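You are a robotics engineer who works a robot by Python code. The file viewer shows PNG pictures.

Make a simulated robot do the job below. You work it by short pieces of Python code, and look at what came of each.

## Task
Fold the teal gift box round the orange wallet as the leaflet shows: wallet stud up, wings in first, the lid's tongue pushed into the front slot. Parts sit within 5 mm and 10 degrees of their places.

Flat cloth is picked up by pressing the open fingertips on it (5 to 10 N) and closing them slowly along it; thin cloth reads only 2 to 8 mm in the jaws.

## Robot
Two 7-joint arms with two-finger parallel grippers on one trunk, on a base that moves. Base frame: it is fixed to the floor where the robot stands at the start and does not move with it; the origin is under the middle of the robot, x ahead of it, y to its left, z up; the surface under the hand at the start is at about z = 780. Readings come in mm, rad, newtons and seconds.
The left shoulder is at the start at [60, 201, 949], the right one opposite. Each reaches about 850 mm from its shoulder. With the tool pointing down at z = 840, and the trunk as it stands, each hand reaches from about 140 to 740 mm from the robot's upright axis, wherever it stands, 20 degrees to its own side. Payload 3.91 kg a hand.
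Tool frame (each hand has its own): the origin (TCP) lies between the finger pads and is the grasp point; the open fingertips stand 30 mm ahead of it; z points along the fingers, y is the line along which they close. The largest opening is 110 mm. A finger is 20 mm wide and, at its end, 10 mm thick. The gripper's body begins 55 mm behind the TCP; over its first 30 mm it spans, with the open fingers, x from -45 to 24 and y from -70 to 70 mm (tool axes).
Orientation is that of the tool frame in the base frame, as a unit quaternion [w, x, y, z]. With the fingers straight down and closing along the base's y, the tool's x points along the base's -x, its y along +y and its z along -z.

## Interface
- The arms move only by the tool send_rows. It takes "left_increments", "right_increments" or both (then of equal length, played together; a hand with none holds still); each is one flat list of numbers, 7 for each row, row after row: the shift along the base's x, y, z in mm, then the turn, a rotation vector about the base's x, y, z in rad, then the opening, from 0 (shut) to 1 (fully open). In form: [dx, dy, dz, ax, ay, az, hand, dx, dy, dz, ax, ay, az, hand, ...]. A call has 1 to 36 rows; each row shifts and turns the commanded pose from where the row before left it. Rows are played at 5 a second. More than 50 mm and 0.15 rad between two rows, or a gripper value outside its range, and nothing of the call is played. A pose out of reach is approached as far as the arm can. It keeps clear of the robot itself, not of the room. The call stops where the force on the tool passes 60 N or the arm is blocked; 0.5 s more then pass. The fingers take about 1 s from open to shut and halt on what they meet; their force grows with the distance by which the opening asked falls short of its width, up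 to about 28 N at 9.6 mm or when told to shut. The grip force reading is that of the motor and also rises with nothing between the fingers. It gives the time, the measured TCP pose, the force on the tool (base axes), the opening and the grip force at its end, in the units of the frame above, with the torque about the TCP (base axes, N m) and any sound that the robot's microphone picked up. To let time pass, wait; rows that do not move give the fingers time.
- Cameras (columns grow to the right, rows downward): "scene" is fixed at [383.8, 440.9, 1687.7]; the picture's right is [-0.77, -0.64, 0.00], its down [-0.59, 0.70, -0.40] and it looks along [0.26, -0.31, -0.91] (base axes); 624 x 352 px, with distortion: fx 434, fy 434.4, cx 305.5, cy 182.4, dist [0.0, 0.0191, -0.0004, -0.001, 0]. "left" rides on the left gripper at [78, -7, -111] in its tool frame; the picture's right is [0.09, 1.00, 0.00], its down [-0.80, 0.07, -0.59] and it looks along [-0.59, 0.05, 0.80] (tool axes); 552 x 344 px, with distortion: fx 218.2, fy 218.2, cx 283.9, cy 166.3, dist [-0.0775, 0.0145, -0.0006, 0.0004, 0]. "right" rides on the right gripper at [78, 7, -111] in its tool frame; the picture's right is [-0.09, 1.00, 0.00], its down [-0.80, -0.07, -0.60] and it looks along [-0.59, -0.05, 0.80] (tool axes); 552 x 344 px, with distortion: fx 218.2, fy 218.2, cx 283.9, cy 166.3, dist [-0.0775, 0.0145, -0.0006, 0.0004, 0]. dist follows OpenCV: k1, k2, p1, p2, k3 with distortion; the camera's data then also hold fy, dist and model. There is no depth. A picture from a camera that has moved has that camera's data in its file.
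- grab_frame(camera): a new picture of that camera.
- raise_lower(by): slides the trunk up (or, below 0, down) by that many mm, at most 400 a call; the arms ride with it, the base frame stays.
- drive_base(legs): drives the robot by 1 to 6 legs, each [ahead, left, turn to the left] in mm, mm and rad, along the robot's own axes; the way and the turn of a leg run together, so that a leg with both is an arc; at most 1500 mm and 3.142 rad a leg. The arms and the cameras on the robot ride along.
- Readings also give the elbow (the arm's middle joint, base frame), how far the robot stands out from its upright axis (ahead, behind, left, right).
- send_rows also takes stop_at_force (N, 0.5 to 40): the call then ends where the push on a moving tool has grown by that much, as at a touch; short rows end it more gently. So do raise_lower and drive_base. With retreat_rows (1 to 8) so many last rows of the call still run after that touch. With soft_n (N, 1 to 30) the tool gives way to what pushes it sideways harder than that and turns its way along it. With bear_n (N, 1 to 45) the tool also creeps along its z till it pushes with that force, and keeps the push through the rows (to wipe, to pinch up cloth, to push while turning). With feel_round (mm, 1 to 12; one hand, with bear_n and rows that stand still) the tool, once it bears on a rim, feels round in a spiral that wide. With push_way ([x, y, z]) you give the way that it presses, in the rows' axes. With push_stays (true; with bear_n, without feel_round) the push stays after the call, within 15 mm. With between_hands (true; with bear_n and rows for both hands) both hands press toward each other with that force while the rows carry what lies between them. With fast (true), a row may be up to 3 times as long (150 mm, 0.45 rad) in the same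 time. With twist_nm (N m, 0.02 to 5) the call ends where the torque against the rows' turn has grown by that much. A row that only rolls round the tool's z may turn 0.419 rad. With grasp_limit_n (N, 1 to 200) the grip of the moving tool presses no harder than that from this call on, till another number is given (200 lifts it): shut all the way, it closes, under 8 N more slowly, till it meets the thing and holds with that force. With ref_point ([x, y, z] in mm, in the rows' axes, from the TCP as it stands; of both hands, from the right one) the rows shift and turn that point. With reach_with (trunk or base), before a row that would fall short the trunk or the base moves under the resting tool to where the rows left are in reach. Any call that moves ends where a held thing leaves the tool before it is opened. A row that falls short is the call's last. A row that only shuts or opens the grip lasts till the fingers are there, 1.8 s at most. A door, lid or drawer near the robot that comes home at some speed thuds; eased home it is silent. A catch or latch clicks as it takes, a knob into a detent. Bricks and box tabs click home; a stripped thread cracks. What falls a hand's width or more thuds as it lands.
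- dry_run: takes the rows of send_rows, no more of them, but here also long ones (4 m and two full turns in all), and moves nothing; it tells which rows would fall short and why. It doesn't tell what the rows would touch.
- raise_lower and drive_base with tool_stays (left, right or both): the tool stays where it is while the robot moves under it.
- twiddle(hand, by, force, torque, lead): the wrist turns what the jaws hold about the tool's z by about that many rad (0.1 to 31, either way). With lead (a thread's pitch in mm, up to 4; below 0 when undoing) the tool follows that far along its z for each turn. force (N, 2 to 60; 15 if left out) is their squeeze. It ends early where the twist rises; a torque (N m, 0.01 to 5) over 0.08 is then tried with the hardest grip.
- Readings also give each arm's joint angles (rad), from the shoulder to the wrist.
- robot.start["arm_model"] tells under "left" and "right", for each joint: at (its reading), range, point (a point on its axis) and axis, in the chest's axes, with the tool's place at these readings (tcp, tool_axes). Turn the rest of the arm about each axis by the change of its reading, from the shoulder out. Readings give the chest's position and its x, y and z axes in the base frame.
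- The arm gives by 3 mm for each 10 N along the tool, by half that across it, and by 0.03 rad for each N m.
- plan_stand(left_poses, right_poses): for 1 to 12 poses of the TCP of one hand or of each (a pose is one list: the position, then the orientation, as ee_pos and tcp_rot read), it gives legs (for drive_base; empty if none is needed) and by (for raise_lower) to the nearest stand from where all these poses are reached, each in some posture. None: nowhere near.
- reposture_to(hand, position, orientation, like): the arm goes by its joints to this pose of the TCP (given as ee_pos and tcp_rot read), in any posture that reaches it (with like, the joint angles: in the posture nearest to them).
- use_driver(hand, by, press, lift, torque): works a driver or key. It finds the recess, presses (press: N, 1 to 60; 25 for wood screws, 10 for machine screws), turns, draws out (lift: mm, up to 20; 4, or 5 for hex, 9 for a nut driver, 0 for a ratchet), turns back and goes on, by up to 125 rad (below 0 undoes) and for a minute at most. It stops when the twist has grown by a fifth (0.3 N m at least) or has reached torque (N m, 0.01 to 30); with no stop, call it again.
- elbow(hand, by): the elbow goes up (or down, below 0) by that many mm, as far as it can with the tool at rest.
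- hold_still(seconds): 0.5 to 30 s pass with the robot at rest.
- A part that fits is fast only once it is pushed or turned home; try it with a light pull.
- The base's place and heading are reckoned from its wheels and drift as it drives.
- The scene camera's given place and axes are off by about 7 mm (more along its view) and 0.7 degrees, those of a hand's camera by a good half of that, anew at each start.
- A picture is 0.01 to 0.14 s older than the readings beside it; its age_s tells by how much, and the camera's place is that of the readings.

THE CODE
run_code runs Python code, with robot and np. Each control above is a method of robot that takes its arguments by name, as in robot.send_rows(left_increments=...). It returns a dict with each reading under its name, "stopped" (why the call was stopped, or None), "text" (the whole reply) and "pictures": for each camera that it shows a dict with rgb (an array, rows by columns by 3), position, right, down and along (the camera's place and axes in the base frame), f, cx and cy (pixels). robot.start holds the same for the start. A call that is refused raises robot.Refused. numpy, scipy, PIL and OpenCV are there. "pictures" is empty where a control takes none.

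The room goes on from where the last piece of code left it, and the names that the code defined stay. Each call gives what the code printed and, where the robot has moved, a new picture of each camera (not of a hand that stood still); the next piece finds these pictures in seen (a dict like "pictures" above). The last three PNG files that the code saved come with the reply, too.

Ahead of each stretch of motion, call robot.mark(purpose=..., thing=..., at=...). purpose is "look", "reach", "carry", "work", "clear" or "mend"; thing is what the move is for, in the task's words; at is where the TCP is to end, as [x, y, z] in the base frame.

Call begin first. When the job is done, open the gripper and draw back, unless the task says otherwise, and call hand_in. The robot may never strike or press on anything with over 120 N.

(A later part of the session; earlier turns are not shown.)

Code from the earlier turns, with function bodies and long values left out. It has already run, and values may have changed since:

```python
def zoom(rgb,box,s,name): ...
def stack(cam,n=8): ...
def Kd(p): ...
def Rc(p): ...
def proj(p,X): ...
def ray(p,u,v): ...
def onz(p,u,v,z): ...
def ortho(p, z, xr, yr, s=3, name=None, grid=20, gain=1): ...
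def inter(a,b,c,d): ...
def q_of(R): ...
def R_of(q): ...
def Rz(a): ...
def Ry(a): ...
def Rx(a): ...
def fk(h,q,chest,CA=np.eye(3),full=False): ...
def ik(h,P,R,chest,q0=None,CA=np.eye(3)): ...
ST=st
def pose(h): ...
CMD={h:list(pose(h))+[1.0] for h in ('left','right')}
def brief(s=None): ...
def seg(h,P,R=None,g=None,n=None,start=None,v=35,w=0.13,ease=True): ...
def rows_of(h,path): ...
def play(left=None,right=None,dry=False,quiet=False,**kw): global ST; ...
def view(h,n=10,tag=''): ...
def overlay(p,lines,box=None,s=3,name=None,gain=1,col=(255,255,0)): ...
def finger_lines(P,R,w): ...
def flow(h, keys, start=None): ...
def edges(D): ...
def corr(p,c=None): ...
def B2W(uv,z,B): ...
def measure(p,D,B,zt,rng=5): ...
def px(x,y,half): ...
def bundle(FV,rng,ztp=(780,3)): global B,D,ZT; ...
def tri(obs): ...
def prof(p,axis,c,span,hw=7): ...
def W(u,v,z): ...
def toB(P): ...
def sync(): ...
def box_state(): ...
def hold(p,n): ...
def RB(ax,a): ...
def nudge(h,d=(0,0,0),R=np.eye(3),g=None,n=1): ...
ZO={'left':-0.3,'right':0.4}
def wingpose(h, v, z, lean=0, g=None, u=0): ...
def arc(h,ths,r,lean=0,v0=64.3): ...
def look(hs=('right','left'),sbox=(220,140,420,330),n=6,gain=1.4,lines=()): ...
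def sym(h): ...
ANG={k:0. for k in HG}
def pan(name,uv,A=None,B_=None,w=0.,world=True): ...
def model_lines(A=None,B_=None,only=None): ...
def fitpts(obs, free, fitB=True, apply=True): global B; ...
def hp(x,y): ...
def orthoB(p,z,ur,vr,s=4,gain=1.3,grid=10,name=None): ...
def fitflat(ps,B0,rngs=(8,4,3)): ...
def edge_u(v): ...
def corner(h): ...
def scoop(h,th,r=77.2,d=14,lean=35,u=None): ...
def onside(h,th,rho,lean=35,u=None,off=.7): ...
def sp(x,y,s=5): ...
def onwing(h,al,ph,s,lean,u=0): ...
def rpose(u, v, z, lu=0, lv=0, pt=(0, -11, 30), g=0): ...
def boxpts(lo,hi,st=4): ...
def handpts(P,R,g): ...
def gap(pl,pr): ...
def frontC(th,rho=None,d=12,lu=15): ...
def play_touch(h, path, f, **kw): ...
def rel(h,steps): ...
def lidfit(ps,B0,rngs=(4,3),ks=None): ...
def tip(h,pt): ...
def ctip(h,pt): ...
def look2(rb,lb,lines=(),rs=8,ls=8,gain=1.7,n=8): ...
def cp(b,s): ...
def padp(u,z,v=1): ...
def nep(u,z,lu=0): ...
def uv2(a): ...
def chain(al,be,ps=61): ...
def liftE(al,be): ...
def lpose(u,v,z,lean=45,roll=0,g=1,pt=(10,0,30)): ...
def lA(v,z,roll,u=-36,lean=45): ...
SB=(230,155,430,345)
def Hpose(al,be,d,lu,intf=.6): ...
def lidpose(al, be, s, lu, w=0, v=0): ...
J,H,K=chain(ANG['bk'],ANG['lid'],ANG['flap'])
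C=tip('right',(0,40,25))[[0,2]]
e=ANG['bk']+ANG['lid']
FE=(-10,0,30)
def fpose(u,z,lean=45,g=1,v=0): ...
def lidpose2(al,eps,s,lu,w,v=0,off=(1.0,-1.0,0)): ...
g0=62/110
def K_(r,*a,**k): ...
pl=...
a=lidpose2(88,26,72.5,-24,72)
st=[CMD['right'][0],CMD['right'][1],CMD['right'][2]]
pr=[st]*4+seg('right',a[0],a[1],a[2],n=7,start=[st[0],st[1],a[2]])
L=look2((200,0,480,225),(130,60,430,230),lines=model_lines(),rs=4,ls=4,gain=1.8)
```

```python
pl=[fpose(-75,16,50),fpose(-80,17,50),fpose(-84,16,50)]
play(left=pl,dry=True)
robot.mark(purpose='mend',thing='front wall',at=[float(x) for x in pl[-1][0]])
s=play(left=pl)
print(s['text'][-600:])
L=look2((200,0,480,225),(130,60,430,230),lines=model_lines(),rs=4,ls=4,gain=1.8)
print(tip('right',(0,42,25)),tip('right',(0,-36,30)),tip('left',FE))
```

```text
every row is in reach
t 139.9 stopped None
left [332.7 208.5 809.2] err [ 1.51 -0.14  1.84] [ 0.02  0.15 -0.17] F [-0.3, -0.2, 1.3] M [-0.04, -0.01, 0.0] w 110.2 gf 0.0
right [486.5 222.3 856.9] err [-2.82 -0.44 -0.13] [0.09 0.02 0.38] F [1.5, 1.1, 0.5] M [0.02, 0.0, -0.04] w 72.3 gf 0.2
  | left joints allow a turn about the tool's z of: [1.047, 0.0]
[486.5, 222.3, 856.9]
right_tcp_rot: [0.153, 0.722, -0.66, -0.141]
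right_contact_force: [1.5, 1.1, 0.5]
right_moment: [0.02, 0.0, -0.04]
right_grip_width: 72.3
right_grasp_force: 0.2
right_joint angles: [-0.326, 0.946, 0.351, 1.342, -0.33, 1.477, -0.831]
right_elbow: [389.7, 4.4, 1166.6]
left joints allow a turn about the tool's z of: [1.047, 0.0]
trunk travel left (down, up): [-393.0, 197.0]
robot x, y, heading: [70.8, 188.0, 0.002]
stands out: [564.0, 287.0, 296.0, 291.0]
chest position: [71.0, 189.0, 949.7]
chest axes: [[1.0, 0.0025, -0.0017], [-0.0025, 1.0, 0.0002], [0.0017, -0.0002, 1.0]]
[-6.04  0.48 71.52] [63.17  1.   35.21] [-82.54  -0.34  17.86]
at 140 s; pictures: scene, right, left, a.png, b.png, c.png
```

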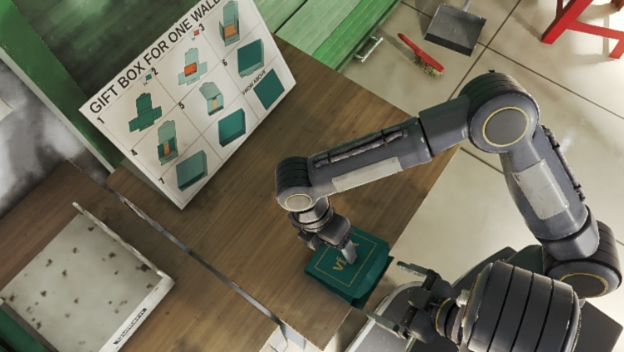

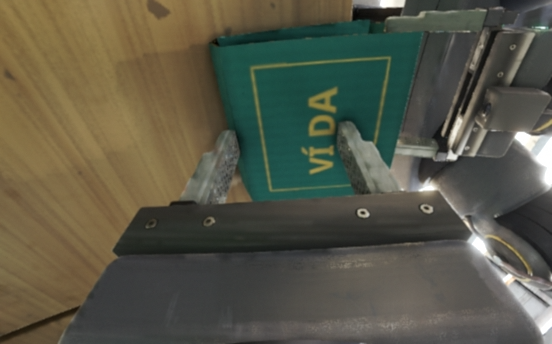

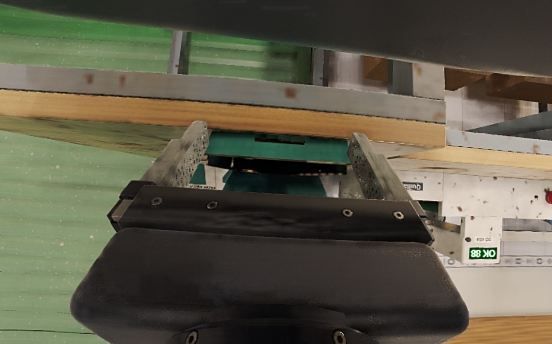

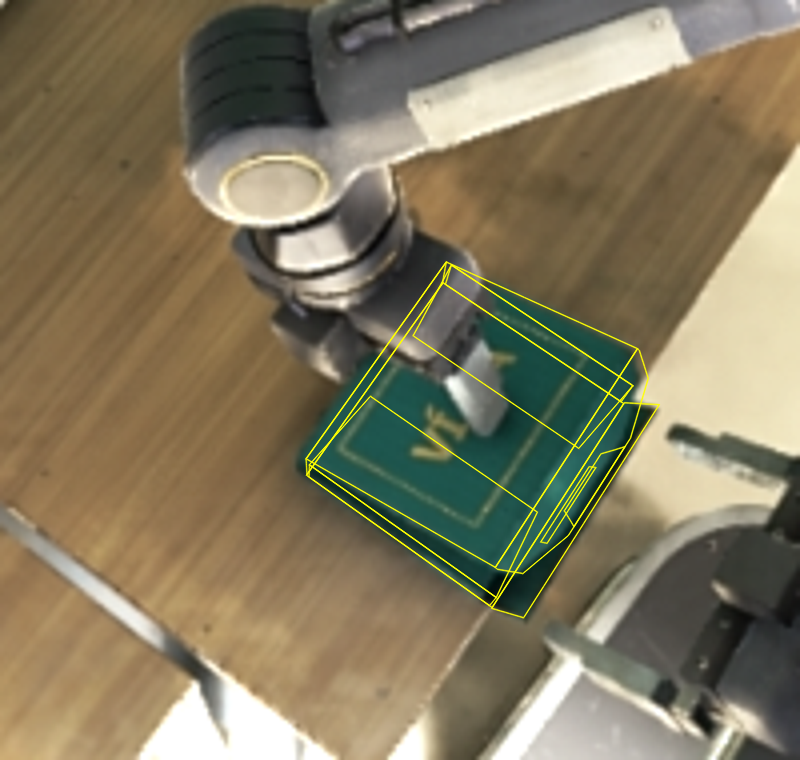

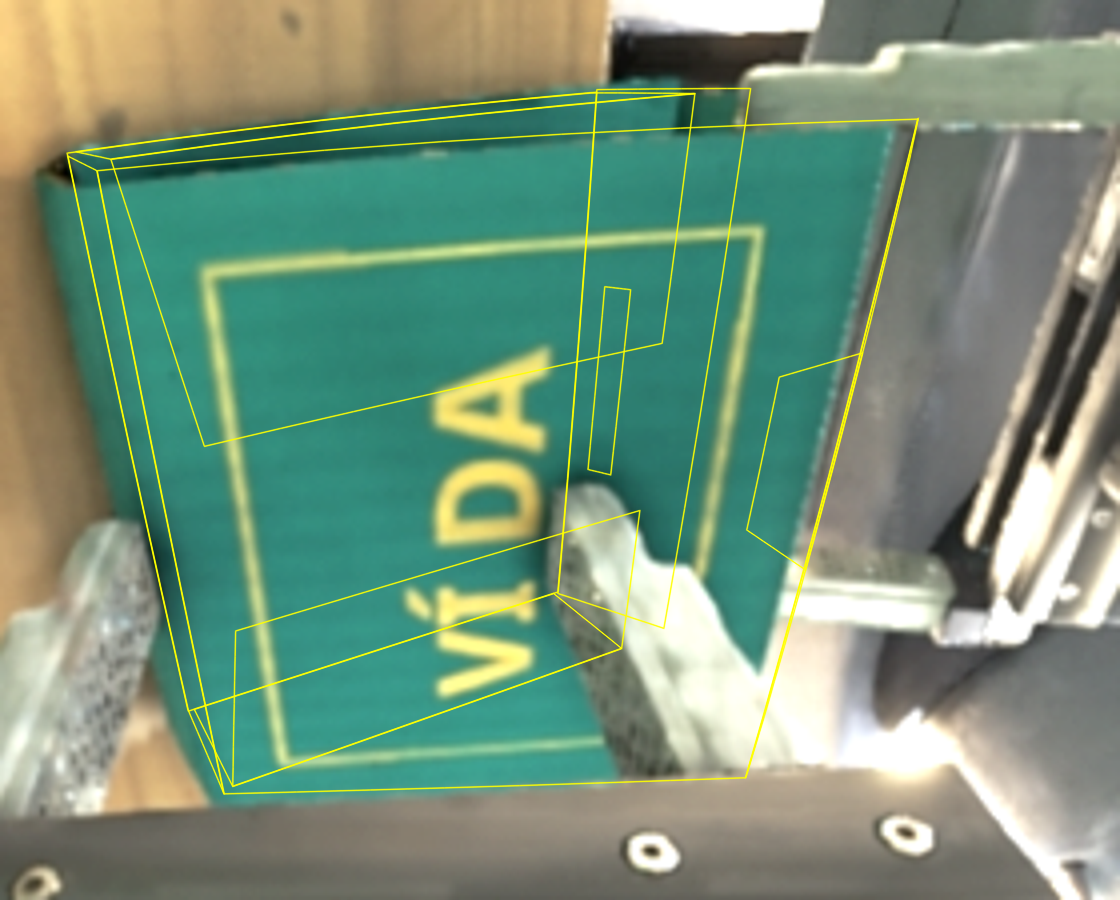

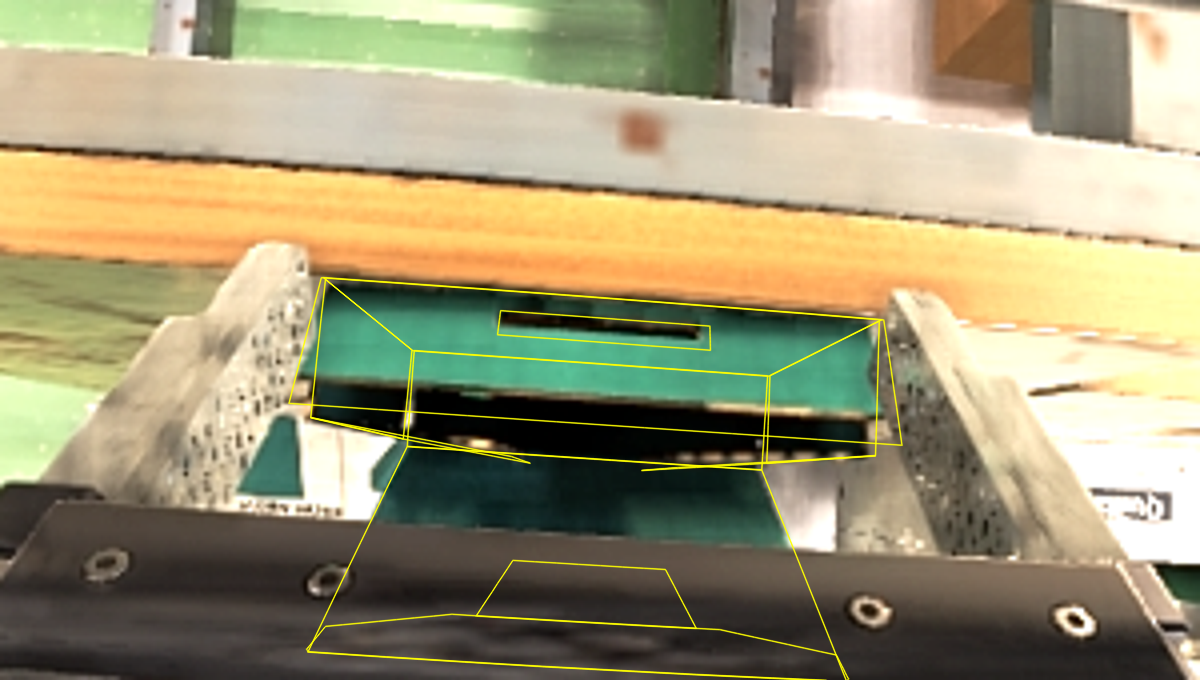

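```python
cr=cp((200,0),4); cl=cp((130,60),4); cs=cp(SB[:2],4)
ANG.update(fr=48)
fitpts([(L['right'],'lid',(91.7,-63.8),cr(70,183)),(L['right'],'lid',(91.7,63.8),cr(207,805)),(L['right'],'lid',(209.6,-63.8),cr(893,128)),(L['right'],'bk',(57.5,-64.3),cr(44,168)),
 (L['left'],'fr',(-66.5,-23.6),cl(501,319)),(L['left'],'fr',(-66.5,23.6),cl(701,332)),(L['left'],'fr',(-90.7,0),cl(598,400)),
 (L['scene'],'lid',(91.7,63.8),cs(299,453)),(L['scene'],'fr',(-90.7,64.8),cs(524,620)),(L['scene'],'fr',(-90.7,-64.8),cs(659,407))],['bk','lid','fr'],fitB=True)
J,H,K=chain(ANG['bk'],ANG['lid'],ANG['flap']); print(J,H,K)
C=tip('right',(0,42,25))[[0,2]]; e=ANG['bk']+ANG['lid']; print('s',(C-J)@uv2(e),'n',(C-J)@uv2(e-90))
print([edge_u(v) for v in (-60,0,60)])
print(tip('right',(0,-36,30)),tip('left',(-10,-55,30)),tip('left',(-10,55,30)))
L=look2((200,0,480,225),(180,110,380,200),lines=model_lines(),rs=4,ls=7,gain=1.8)
```

```text
B [448.5  219.11   5.24] {'bk': np.float64(88.3), 'lid': np.float64(65.7), 'fr': np.float64(50.1)} res [-0.8  0.4  0.7 -0.6  0.2 -1.1 -0.8 -0.9 -0.   0.1  2.   0.6  1.1  0.7 -0.2  0.8  0.8  0.5  0.2  0.3]
[58.3  34.79] [-47.79  86.44] [-68.1  72.2]
s 77.86155748295845 n 2.9545269805509595
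[np.float64(-64.94254939352564), np.float64(-63.53630278034007), np.float64(-62.130056167154514)]
[58.8  -0.26 35.21] [-87.56 -55.32  17.84] [-86.27  54.67  17.89]
at 140 s; pictures: a.png, b.png, c.png
```

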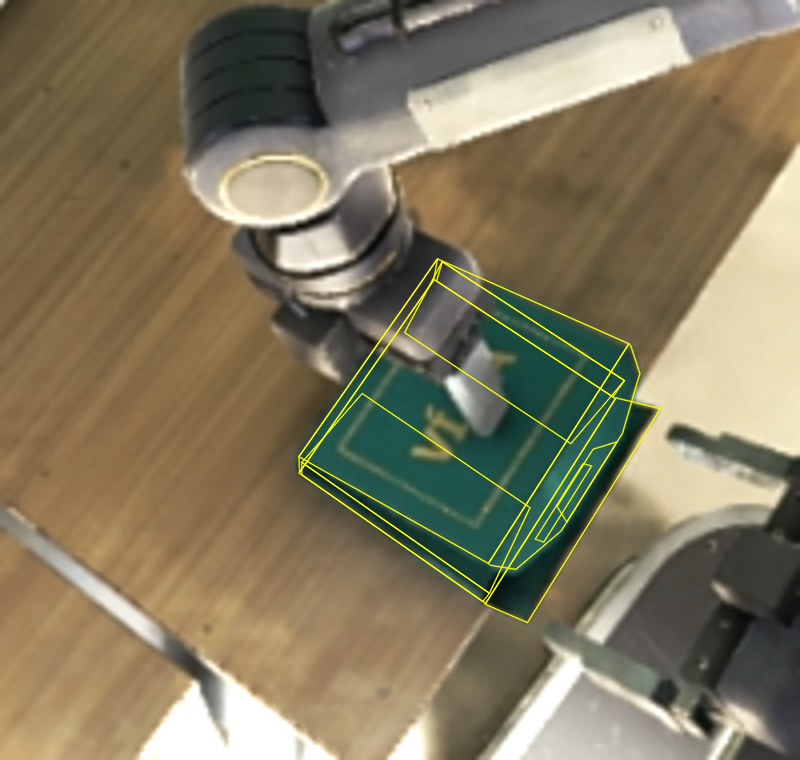

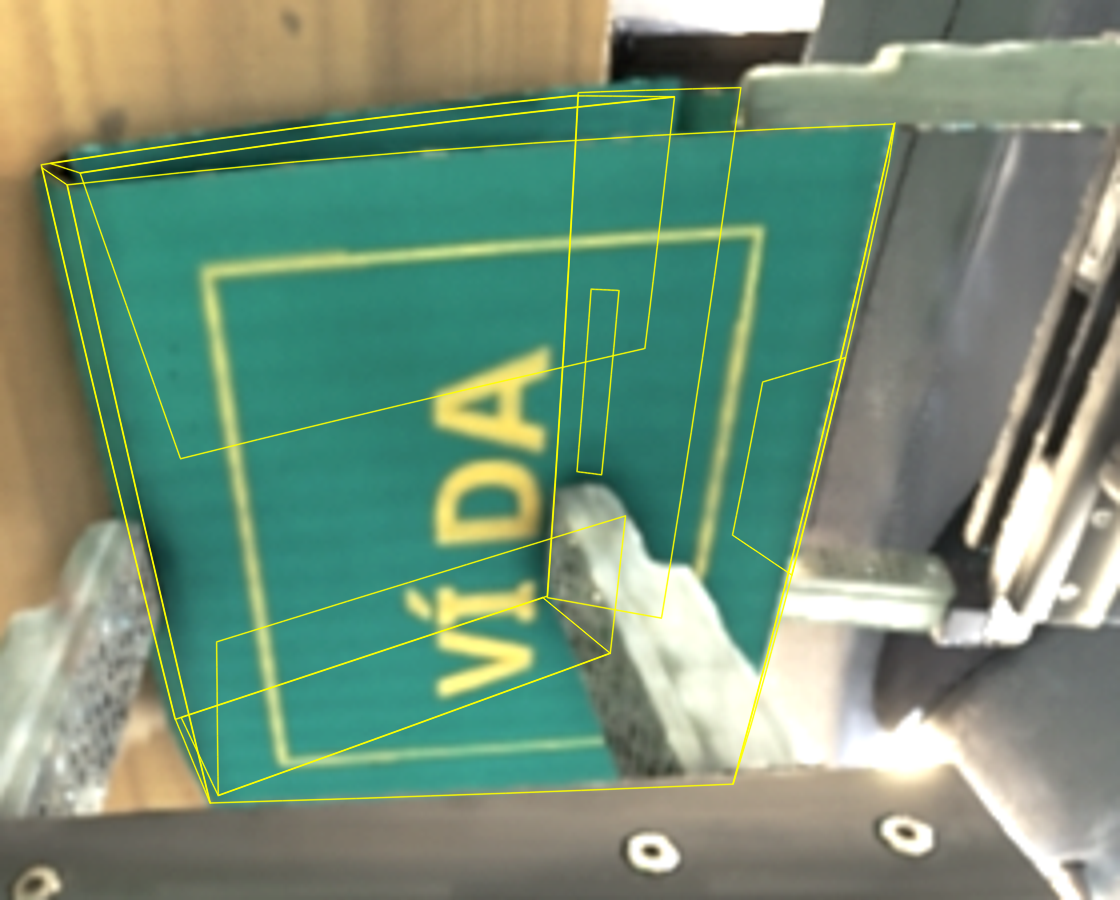

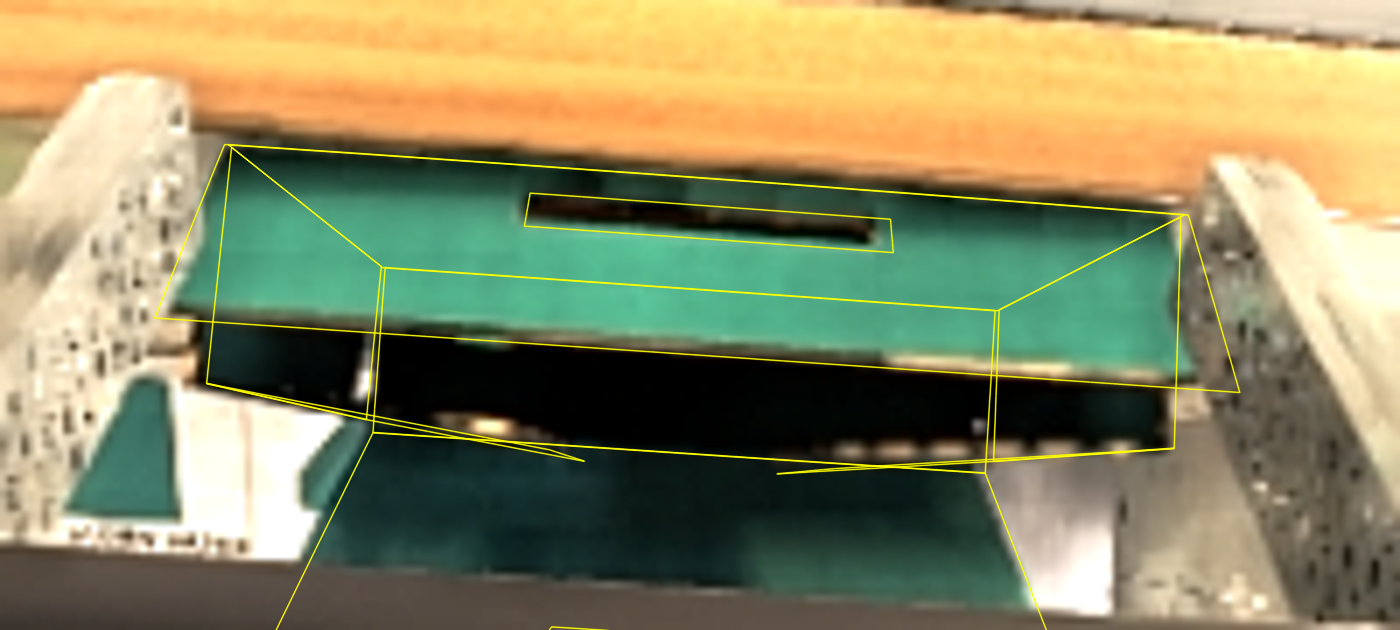

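```python
print(ST['left_joint angles'],ST['left_elbow'])
am=robot.start['arm_model']['left']
print([j['range'] for j in (am['joints'] if 'joints' in am else [])] or am)
def backpose(eps,w=78,si=72,clear=.3,lu=None,off=(2.0,0,0)):
    # near finger's inner edge on the lid at si; far finger's inner edge just behind the back wall
    J=np.array([57.4,34.8]); e=180-eps; N=J+si*uv2(e)+.65*uv2(e-90)
    if lu is None: lu=-np.degrees(np.arccos((58.1+clear-N[0])/w))
    return rpose(N[0]+off[0],.5+off[1],N[1]-.6+off[2],lu,0,(0,w/2,30),w/110)
print(ctip('right',(0,36,30)),tip('right',(0,36,30)))
for q in [dict(eps=24.5,lu=-24),dict(eps=23,lu=-26),dict(eps=20,clear=2),dict(eps=17),dict(eps=13),dict(eps=8),dict(eps=4),dict(eps=2),dict(eps=0)]:
    p=backpose(**q); print(q,toB(p[0]+p[1]@np.array((0,39,30.))).round(1),toB(p[0]+p[1]@np.array((0,-39,30.))).round(1))
```

```text
[-1.077, 0.841, 0.262, 2.52, -1.634, 1.145, 2.934] [249.3, 258.7, 1238.8]
{'at': [-0.02496, -0.12217, 0.02199, 1.75022, -0.34715, 1.53275, 0.06336], 'range': [[-2.25147, 2.25147], [-1.46608, 2.05949], [-2.56563, 2.56563], [0.03491, 2.6529], [-2.86234, 2.86234], [-2.00713, 2.00713], [-3.00197, 3.00197]], 'point': [[59.0, 145.8, -150.8], [58.8, 200.9, 0.4], [46.3, 235.6, 94.9], [17.2, 316.7, 315.2], [116.8, 310.3, 311.6], [328.4, 296.9, 303.8], [328.5, 297.0, 233.8]], 'axis': [[-0.0012, 0.3424, 0.9396], [0.0254, 0.9393, -0.3422], [0.1231, -0.3427, -0.9314], [0.0472, 0.9395, -0.3394], [-0.9973, 0.0633, 0.0366], [0.0634, 0.998, 0.0007], [-0.0015, -0.0006, 1.0]], 'slides': [False, False, False, False, False, False, False], 'tcp': [328.7, 297.0, 98.8], 'tool_axes': [[-1.0, 0.0, -0.0015], [0.0, 1.0, 0.0006], [0.0015, 0.0006, -1.0]]}
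[-4.11  0.29 64.63] [-6.96 -0.17 64.51]
{'eps': 24.5, 'lu': -24} [-5.8  0.5 65.2] [65.4  0.5 33.5]
{'eps': 23, 'lu': -26} [-6.6  0.5 63.5] [63.5  0.5 29.3]
{'eps': 20, 'clear': 2} [-8.   0.5 60. ] [62.1  0.5 25.9]
{'eps': 17} [-9.3  0.5 56.5] [60.4  0.5 21.4]
{'eps': 13} [-10.6   0.5  51.6] [60.4  0.5 19.4]
{'eps': 8} [-11.8   0.5  45.5] [60.4  0.5 16. ]
{'eps': 4} [-12.4   0.5  40.5] [60.4  0.5 12.4]
{'eps': 2} [-12.5   0.5  38. ] [60.4  0.5 10.3]
{'eps': 0} [-12.6   0.5  35.5] [60.4  0.5  8. ]
at 140 s; pictures: none, as the robot has not moved
```

```python
a=backpose(24.3,lu=-24); b=backpose(19,clear=2.5,off=(1.5,0,0))
pr=[a,a,a]+seg('right',b[0],b[1],b[2],n=3,start=a)
c_=fpose(-70.5,10.5,50,1,-.5)
pl=seg('left',c_[0],c_[1],1,n=6)
play(left=pl,right=pr,dry=True)
robot.mark(purpose='reach',thing='front wall',at=[float(x) for x in pl[-1][0]])
s=play(left=pl,right=pr)
ANG.update(bk=89,lid=72)
L=look2((180,0,480,225),(180,110,380,200),lines=model_lines(),rs=4,ls=7,gain=1.8)
print(tip('right',(0,39,30)),tip('right',(0,-39,30)),tip('left',(-10,-55,30)),tip('left',(-10,55,30)),ST['left_joint angles'])
```

```text
every row is in reach
t 141.6 stopped None
left [350.7 208.9 803.3] err [ 1.64 -0.58  1.44] [0.14 0.26 0.14] F [1.5, -0.2, 0.4] M [-0.01, -0.05, 0.03] w 110.2 gf 0.1
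right [486.4 223.4 850.9] err [-0.83  0.24  1.15] [0.04 0.01 0.31] F [0.4, 0.0, 0.2] M [0.01, -0.01, 0.01] w 78.5 gf 0.3
  | left joints allow a turn about the tool's z of: [5.934, 0.0]
  | right joints allow a turn about the tool's z of: [4.363, -2.618]
[-9.77  0.57 60.02] [61.29  0.97 27.85] [-68.83 -56.13  11.76] [-69.11  53.87  12.07] [-1.026, 0.855, 0.216, 2.499, -1.705, 1.129, 2.922]
at 142 s; pictures: scene, right, left, a.png, b.png, c.png
```

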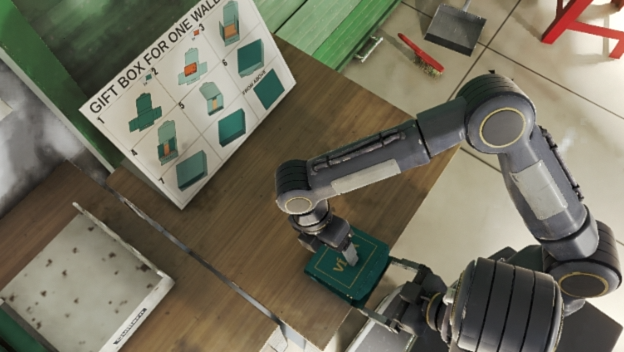

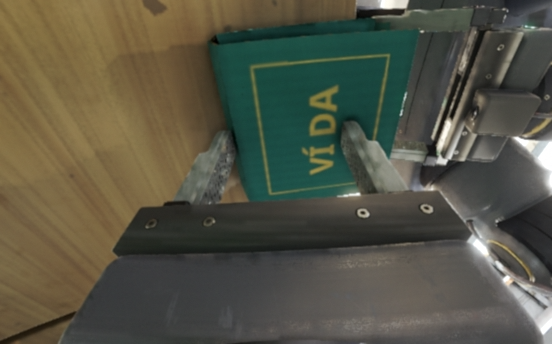

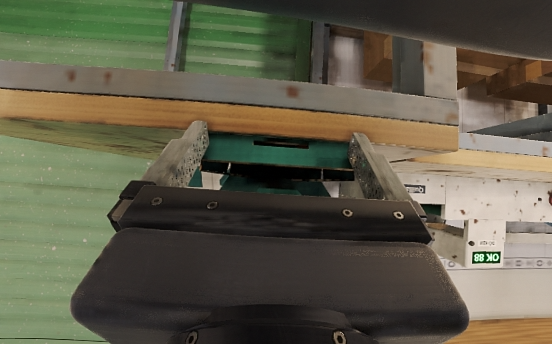

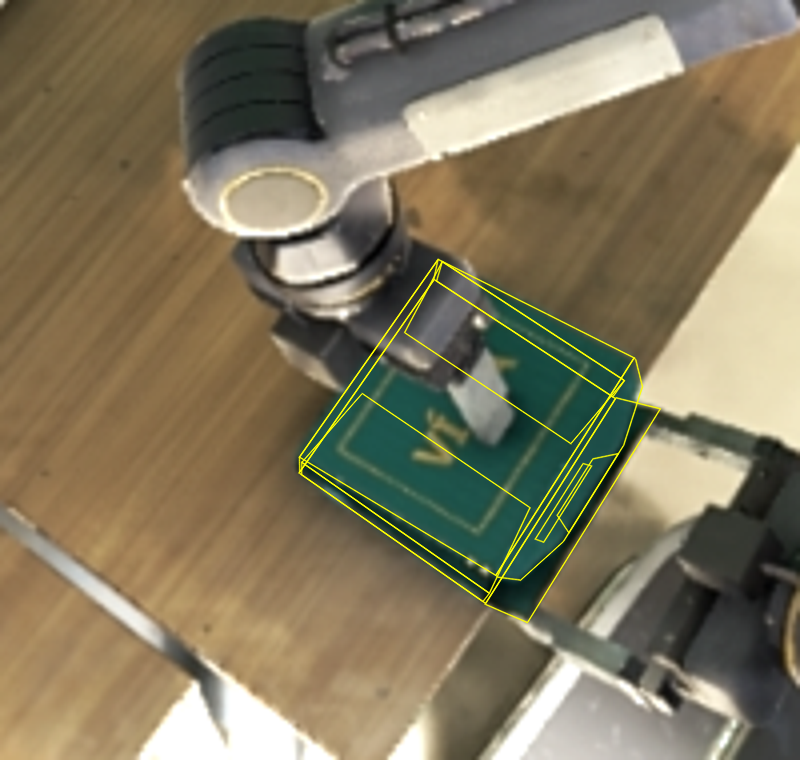

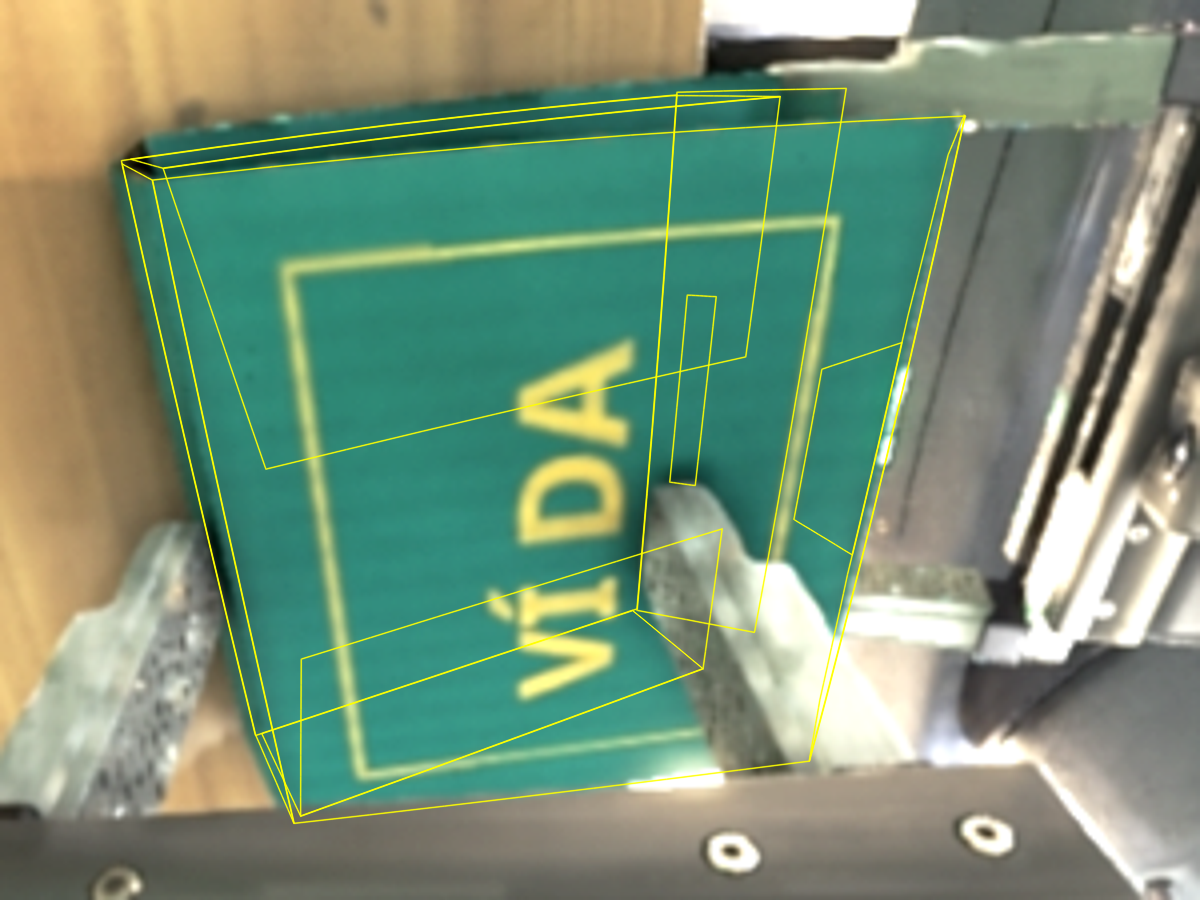

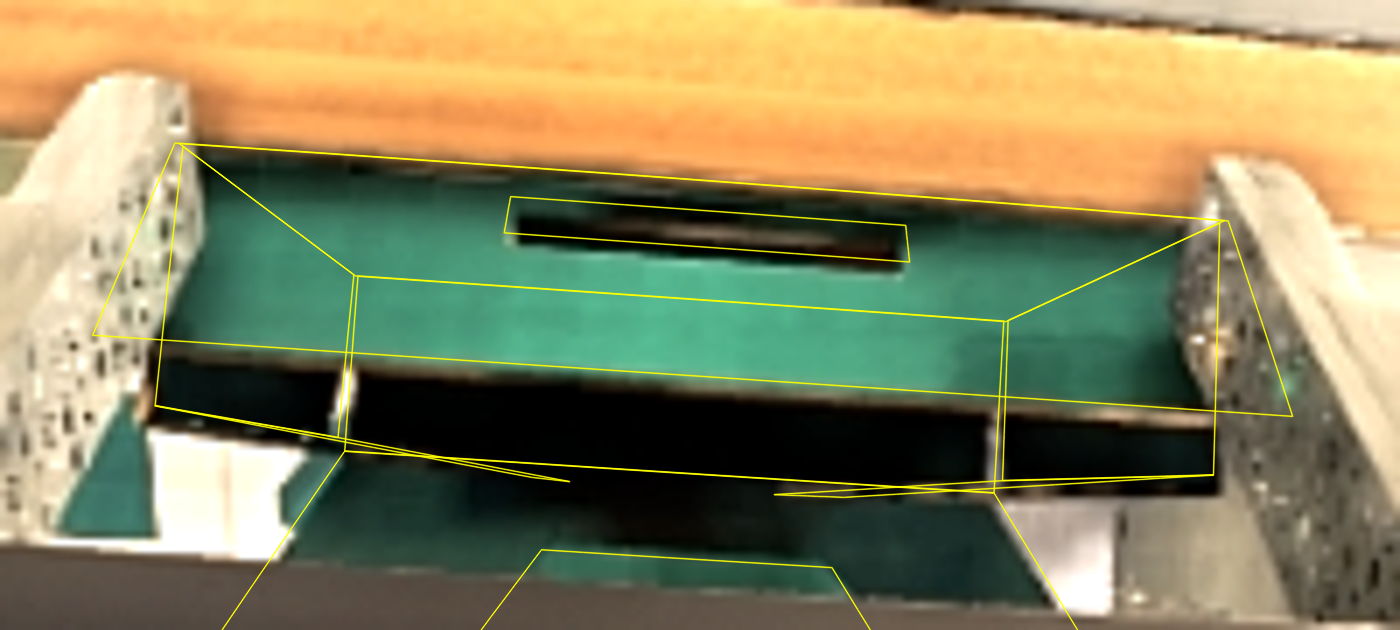

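```python
b=backpose(17,off=(1,0,0))
pr=seg('right',b[0],b[1],b[2],n=2)
pl=[fpose(u,z,50,1,0) for u,z in [(-68,11.3),(-65.5,12.3),(-63,13.2),(-61,13.7),(-59.5,14)]]
robot.mark(purpose='work',thing='front wall',at=[float(x) for x in pl[-1][0]])
s=play(left=pl,right=pr,stop_at_force=8)
ANG.update(bk=90,lid=73,fr=85)
L=look2((180,0,480,225),(180,110,380,200),lines=model_lines(),rs=4,ls=7,gain=1.8)
print(tip('right',(0,39,30)),tip('right',(0,-39,30)),tip('left',(-10,-55,30)),tip('left',(-10,55,30)),ST['left_joint angles'])
```

```text
t 143.1 stopped None
left [360.3 209.7 806.8] err [ 0.33 -1.29  1.44] [0.18 0.27 0.04] F [-1.1, -0.1, 0.4] M [-0.01, 0.0, -0.02] w 110.2 gf 0.0
right [484.8 224.6 845.7] err [-1.56  1.52  0.34] [ 0.09 -0.29  0.33] F [2.1, 0.7, 1.7] M [0.01, -0.09, -0.04] w 78.5 gf 0.4
  | left joints allow a turn about the tool's z of: [5.934, -0.175]
  | right joints allow a turn about the tool's z of: [4.363, -2.618]
[-11.63   1.89  56.57] [58.21  2.33 21.84] [-59.3  -56.25  15.22] [-59.37  53.75  15.61] [-0.995, 0.833, 0.195, 2.494, -1.735, 1.114, 2.887]
at 143 s; pictures: scene, right, left, a.png, b.png, c.png
```

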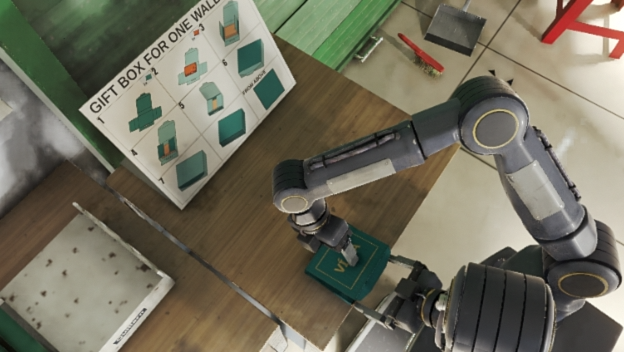

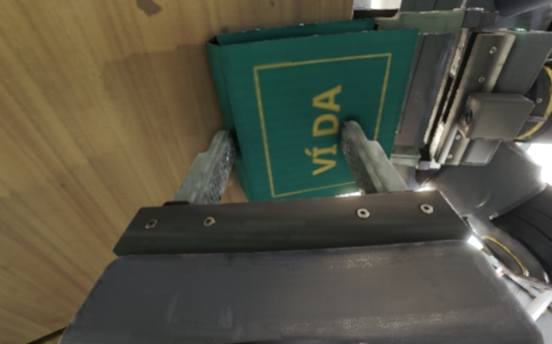

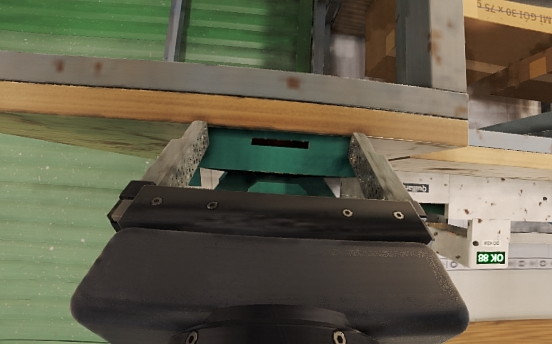

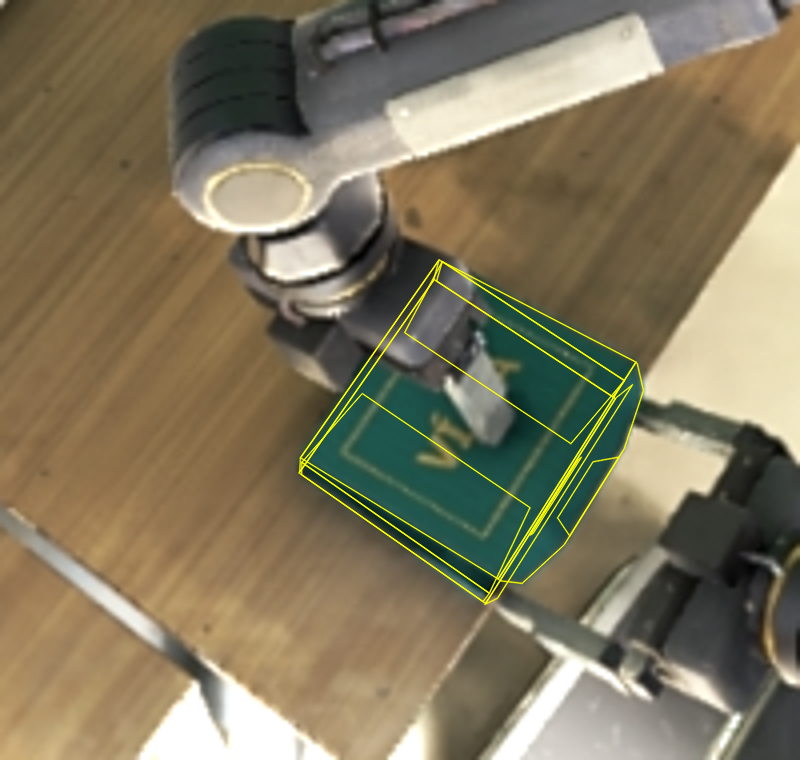

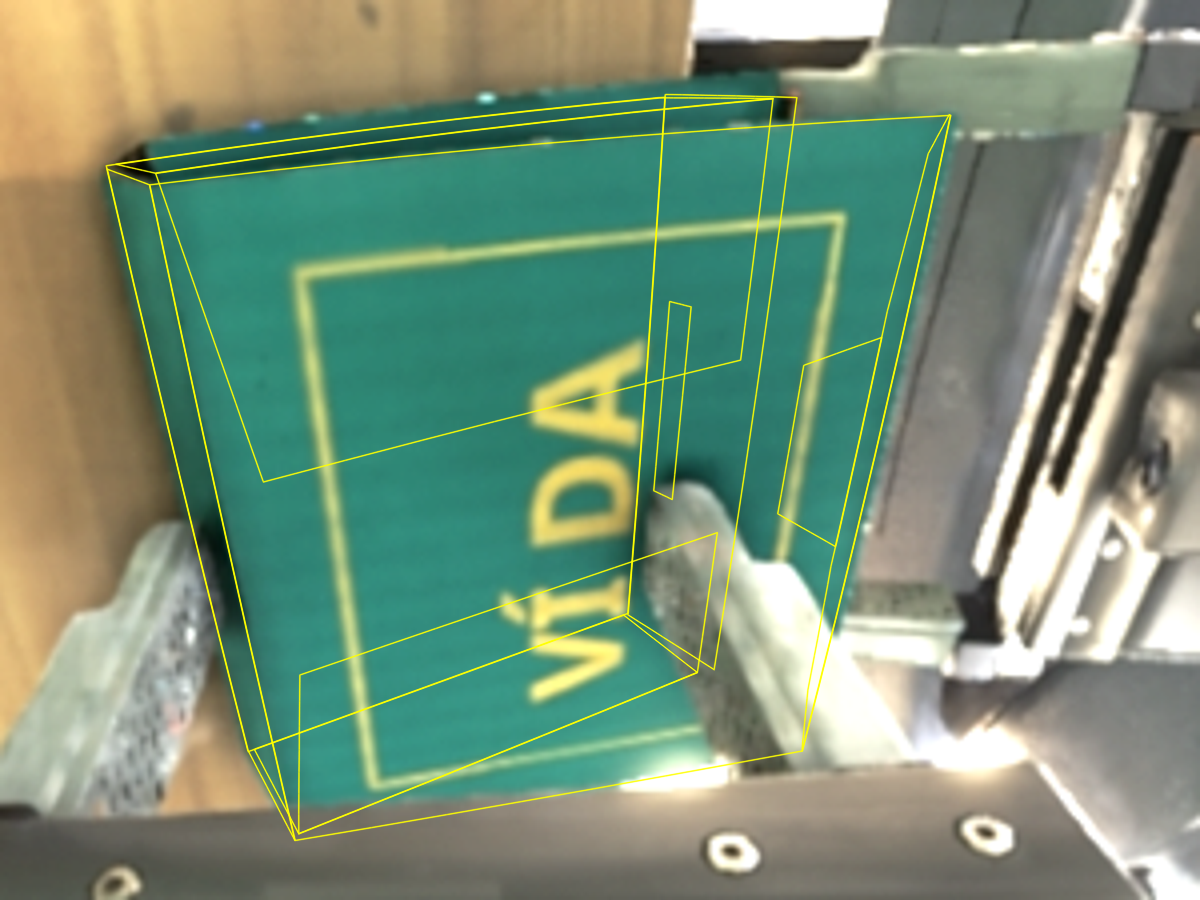

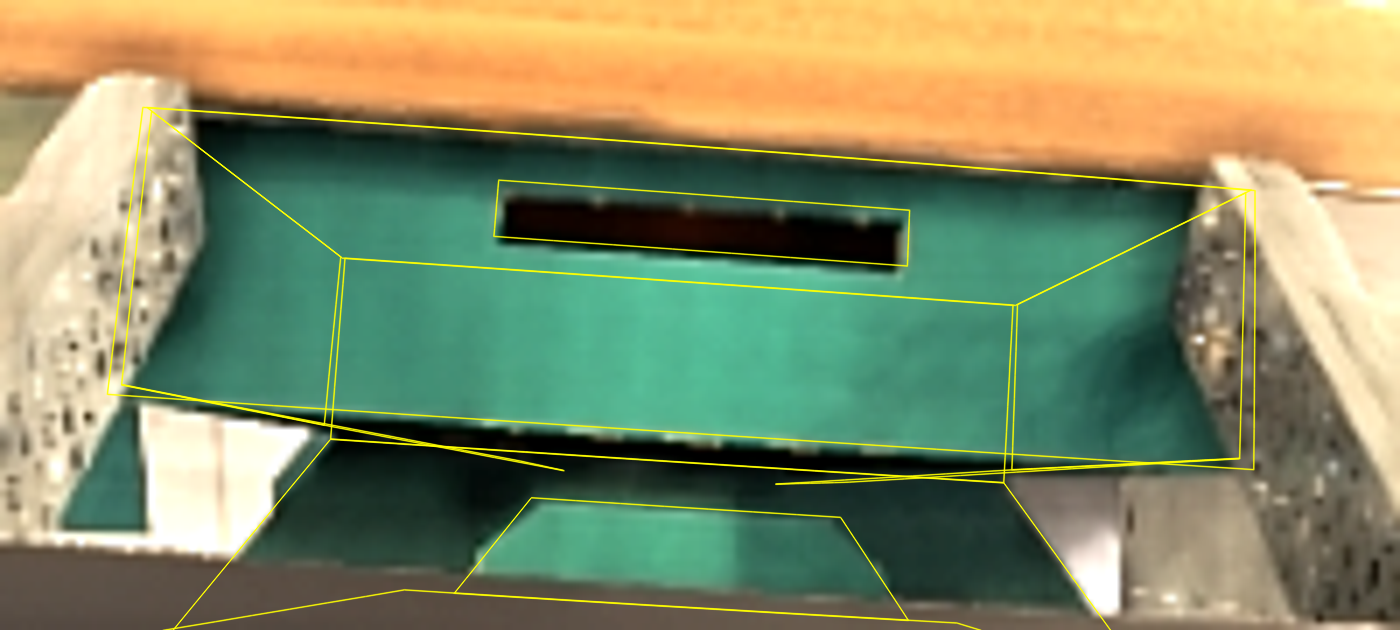

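```python
pr=[backpose(e_,off=(1.2,-.5,0)) for e_ in (16,14,12,10,8)]
pl=[fpose(-58.7,14,50,1,.3)]
robot.mark(purpose='work',thing='lid',at=[float(x) for x in pr[-1][0]])
s=play(left=pl,right=pr,stop_at_force=7)
ANG.update(bk=90,lid=82,fr=88,wr=82,gr=95,wl=88,gl=90)
L=look2((180,0,480,225),(180,110,380,200),lines=model_lines(),rs=4,ls=7,gain=1.8)
print(tip('right',(0,39,30)),tip('right',(0,-39,30)),tip('left',(-10,-55,30)),tip('left',(-10,55,30)),ST['left_joint angles'])
```

```text
t 144.5 stopped None
left [361.9 211.3 807.5] err [ 1.16 -0.06  2.14] [0.18 0.27 0.04] F [-1.3, -0.7, 0.1] M [0.02, 0.03, -0.03] w 110.2 gf 0.1
right [481.4 223.8 838.3] err [-1.8   1.51  0.18] [-0.08 -0.02  0.23] F [2.3, 0.9, 1.3] M [0.01, -0.06, -0.04] w 78.5 gf 0.5
  | left joints allow a turn about the tool's z of: [5.934, -0.175]
  | right joints allow a turn about the tool's z of: [4.363, -2.618]
[-14.26   1.46  45.63] [57.95  1.71 16.15] [-57.56 -54.8   15.92] [-57.63  55.2   16.31] [-0.993, 0.827, 0.195, 2.496, -1.737, 1.112, 2.883]
at 144 s; pictures: scene, right, a.png, b.png, c.png
```

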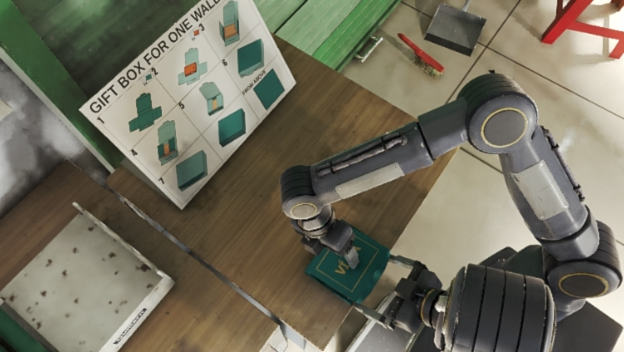

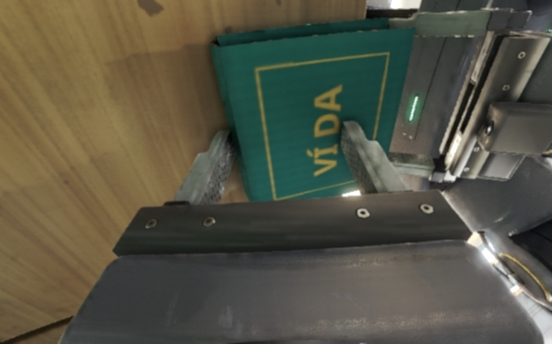

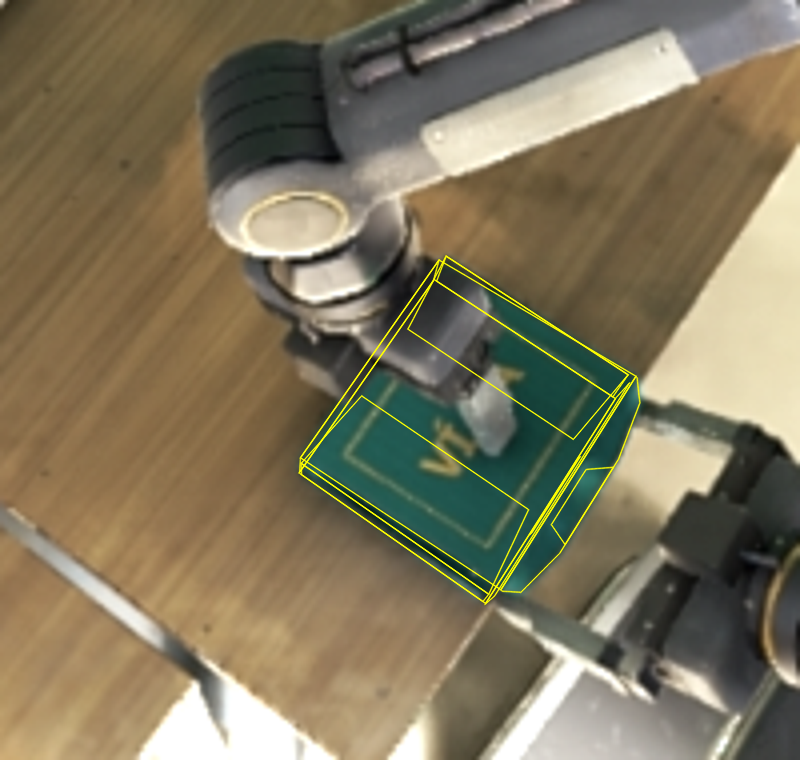

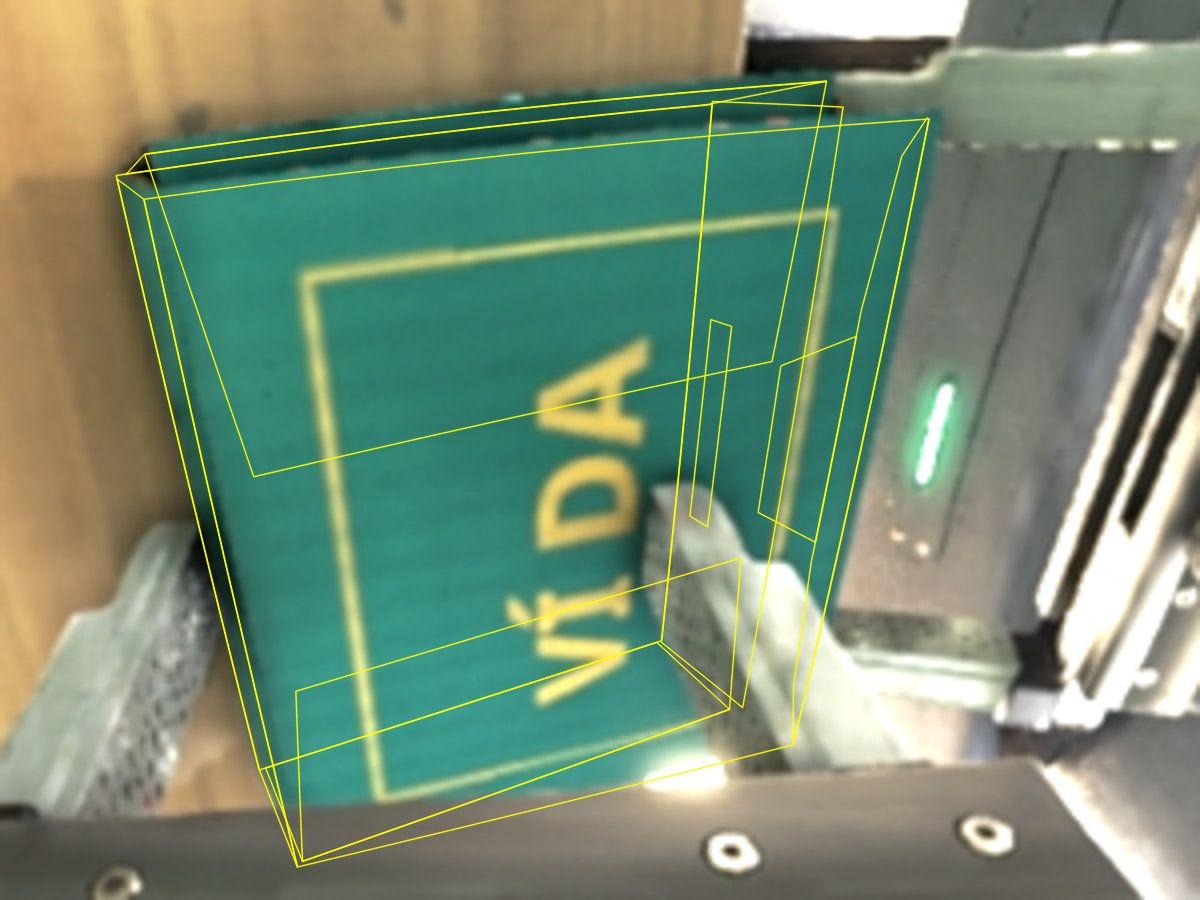

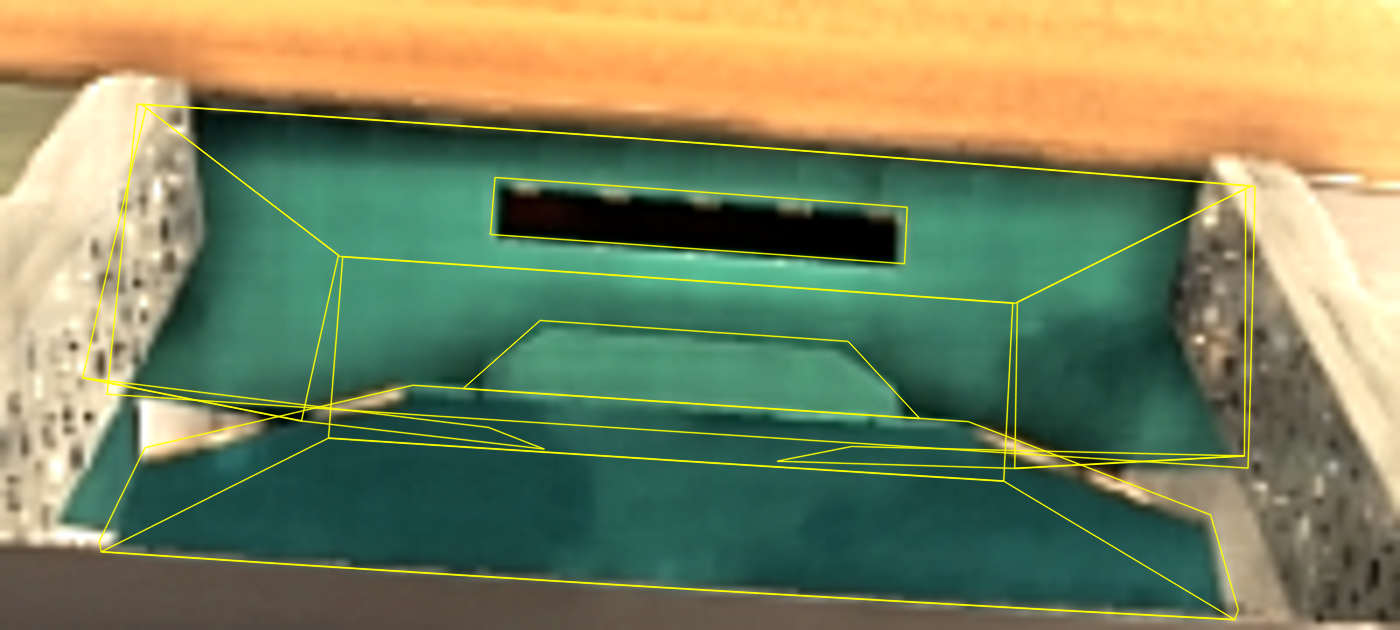

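```python
pr=[backpose(e_,off=(1.2,-.5,0)) for e_ in (6,4,2.8,2)]
pl=[fpose(-58.8,13,50,1,.3),fpose(-58.9,12,50,1,.3)]
robot.mark(purpose='work',thing='lid',at=[float(x) for x in pr[-1][0]])
s=play(left=pl,right=pr,stop_at_force=7)
ANG.update(bk=90,lid=88,fr=88)
L=look2((180,0,480,225),(180,110,380,200),lines=model_lines(only=['fr','flap','tg','lid']),rs=4,ls=7,gain=1.8)
print(tip('right',(0,39,30)),tip('right',(0,-39,30)),tip('left',(-10,-55,30)),tip('left',(-10,55,30)),ST['left_joint angles'])
```

```text
t 145.5 stopped None
left [361.2 211.4 806.3] err [0.66 0.06 2.94] [ 0.08  0.26 -0.01] F [-1.6, 0.0, 2.5] M [-0.02, 0.0, -0.02] w 110.2 gf 0.1
right [481.6 222.2 832.2] err [-0.53  0.01  0.38] [-0.32 -0.05  0.18] F [2.4, 0.5, 1.0] M [0.04, -0.09, 0.0] w 78.5 gf 0.6
  | left joints allow a turn about the tool's z of: [5.934, -0.175]
  | right joints allow a turn about the tool's z of: [4.363, -2.618]
[-13.86  -0.17  38.32] [59.09 -0.1  10.7 ] [-58.29 -54.68  14.81] [-58.28  55.32  15.01] [-0.993, 0.834, 0.192, 2.494, -1.742, 1.114, 2.889]
at 146 s; pictures: scene, right, a.png, b.png, c.png
```

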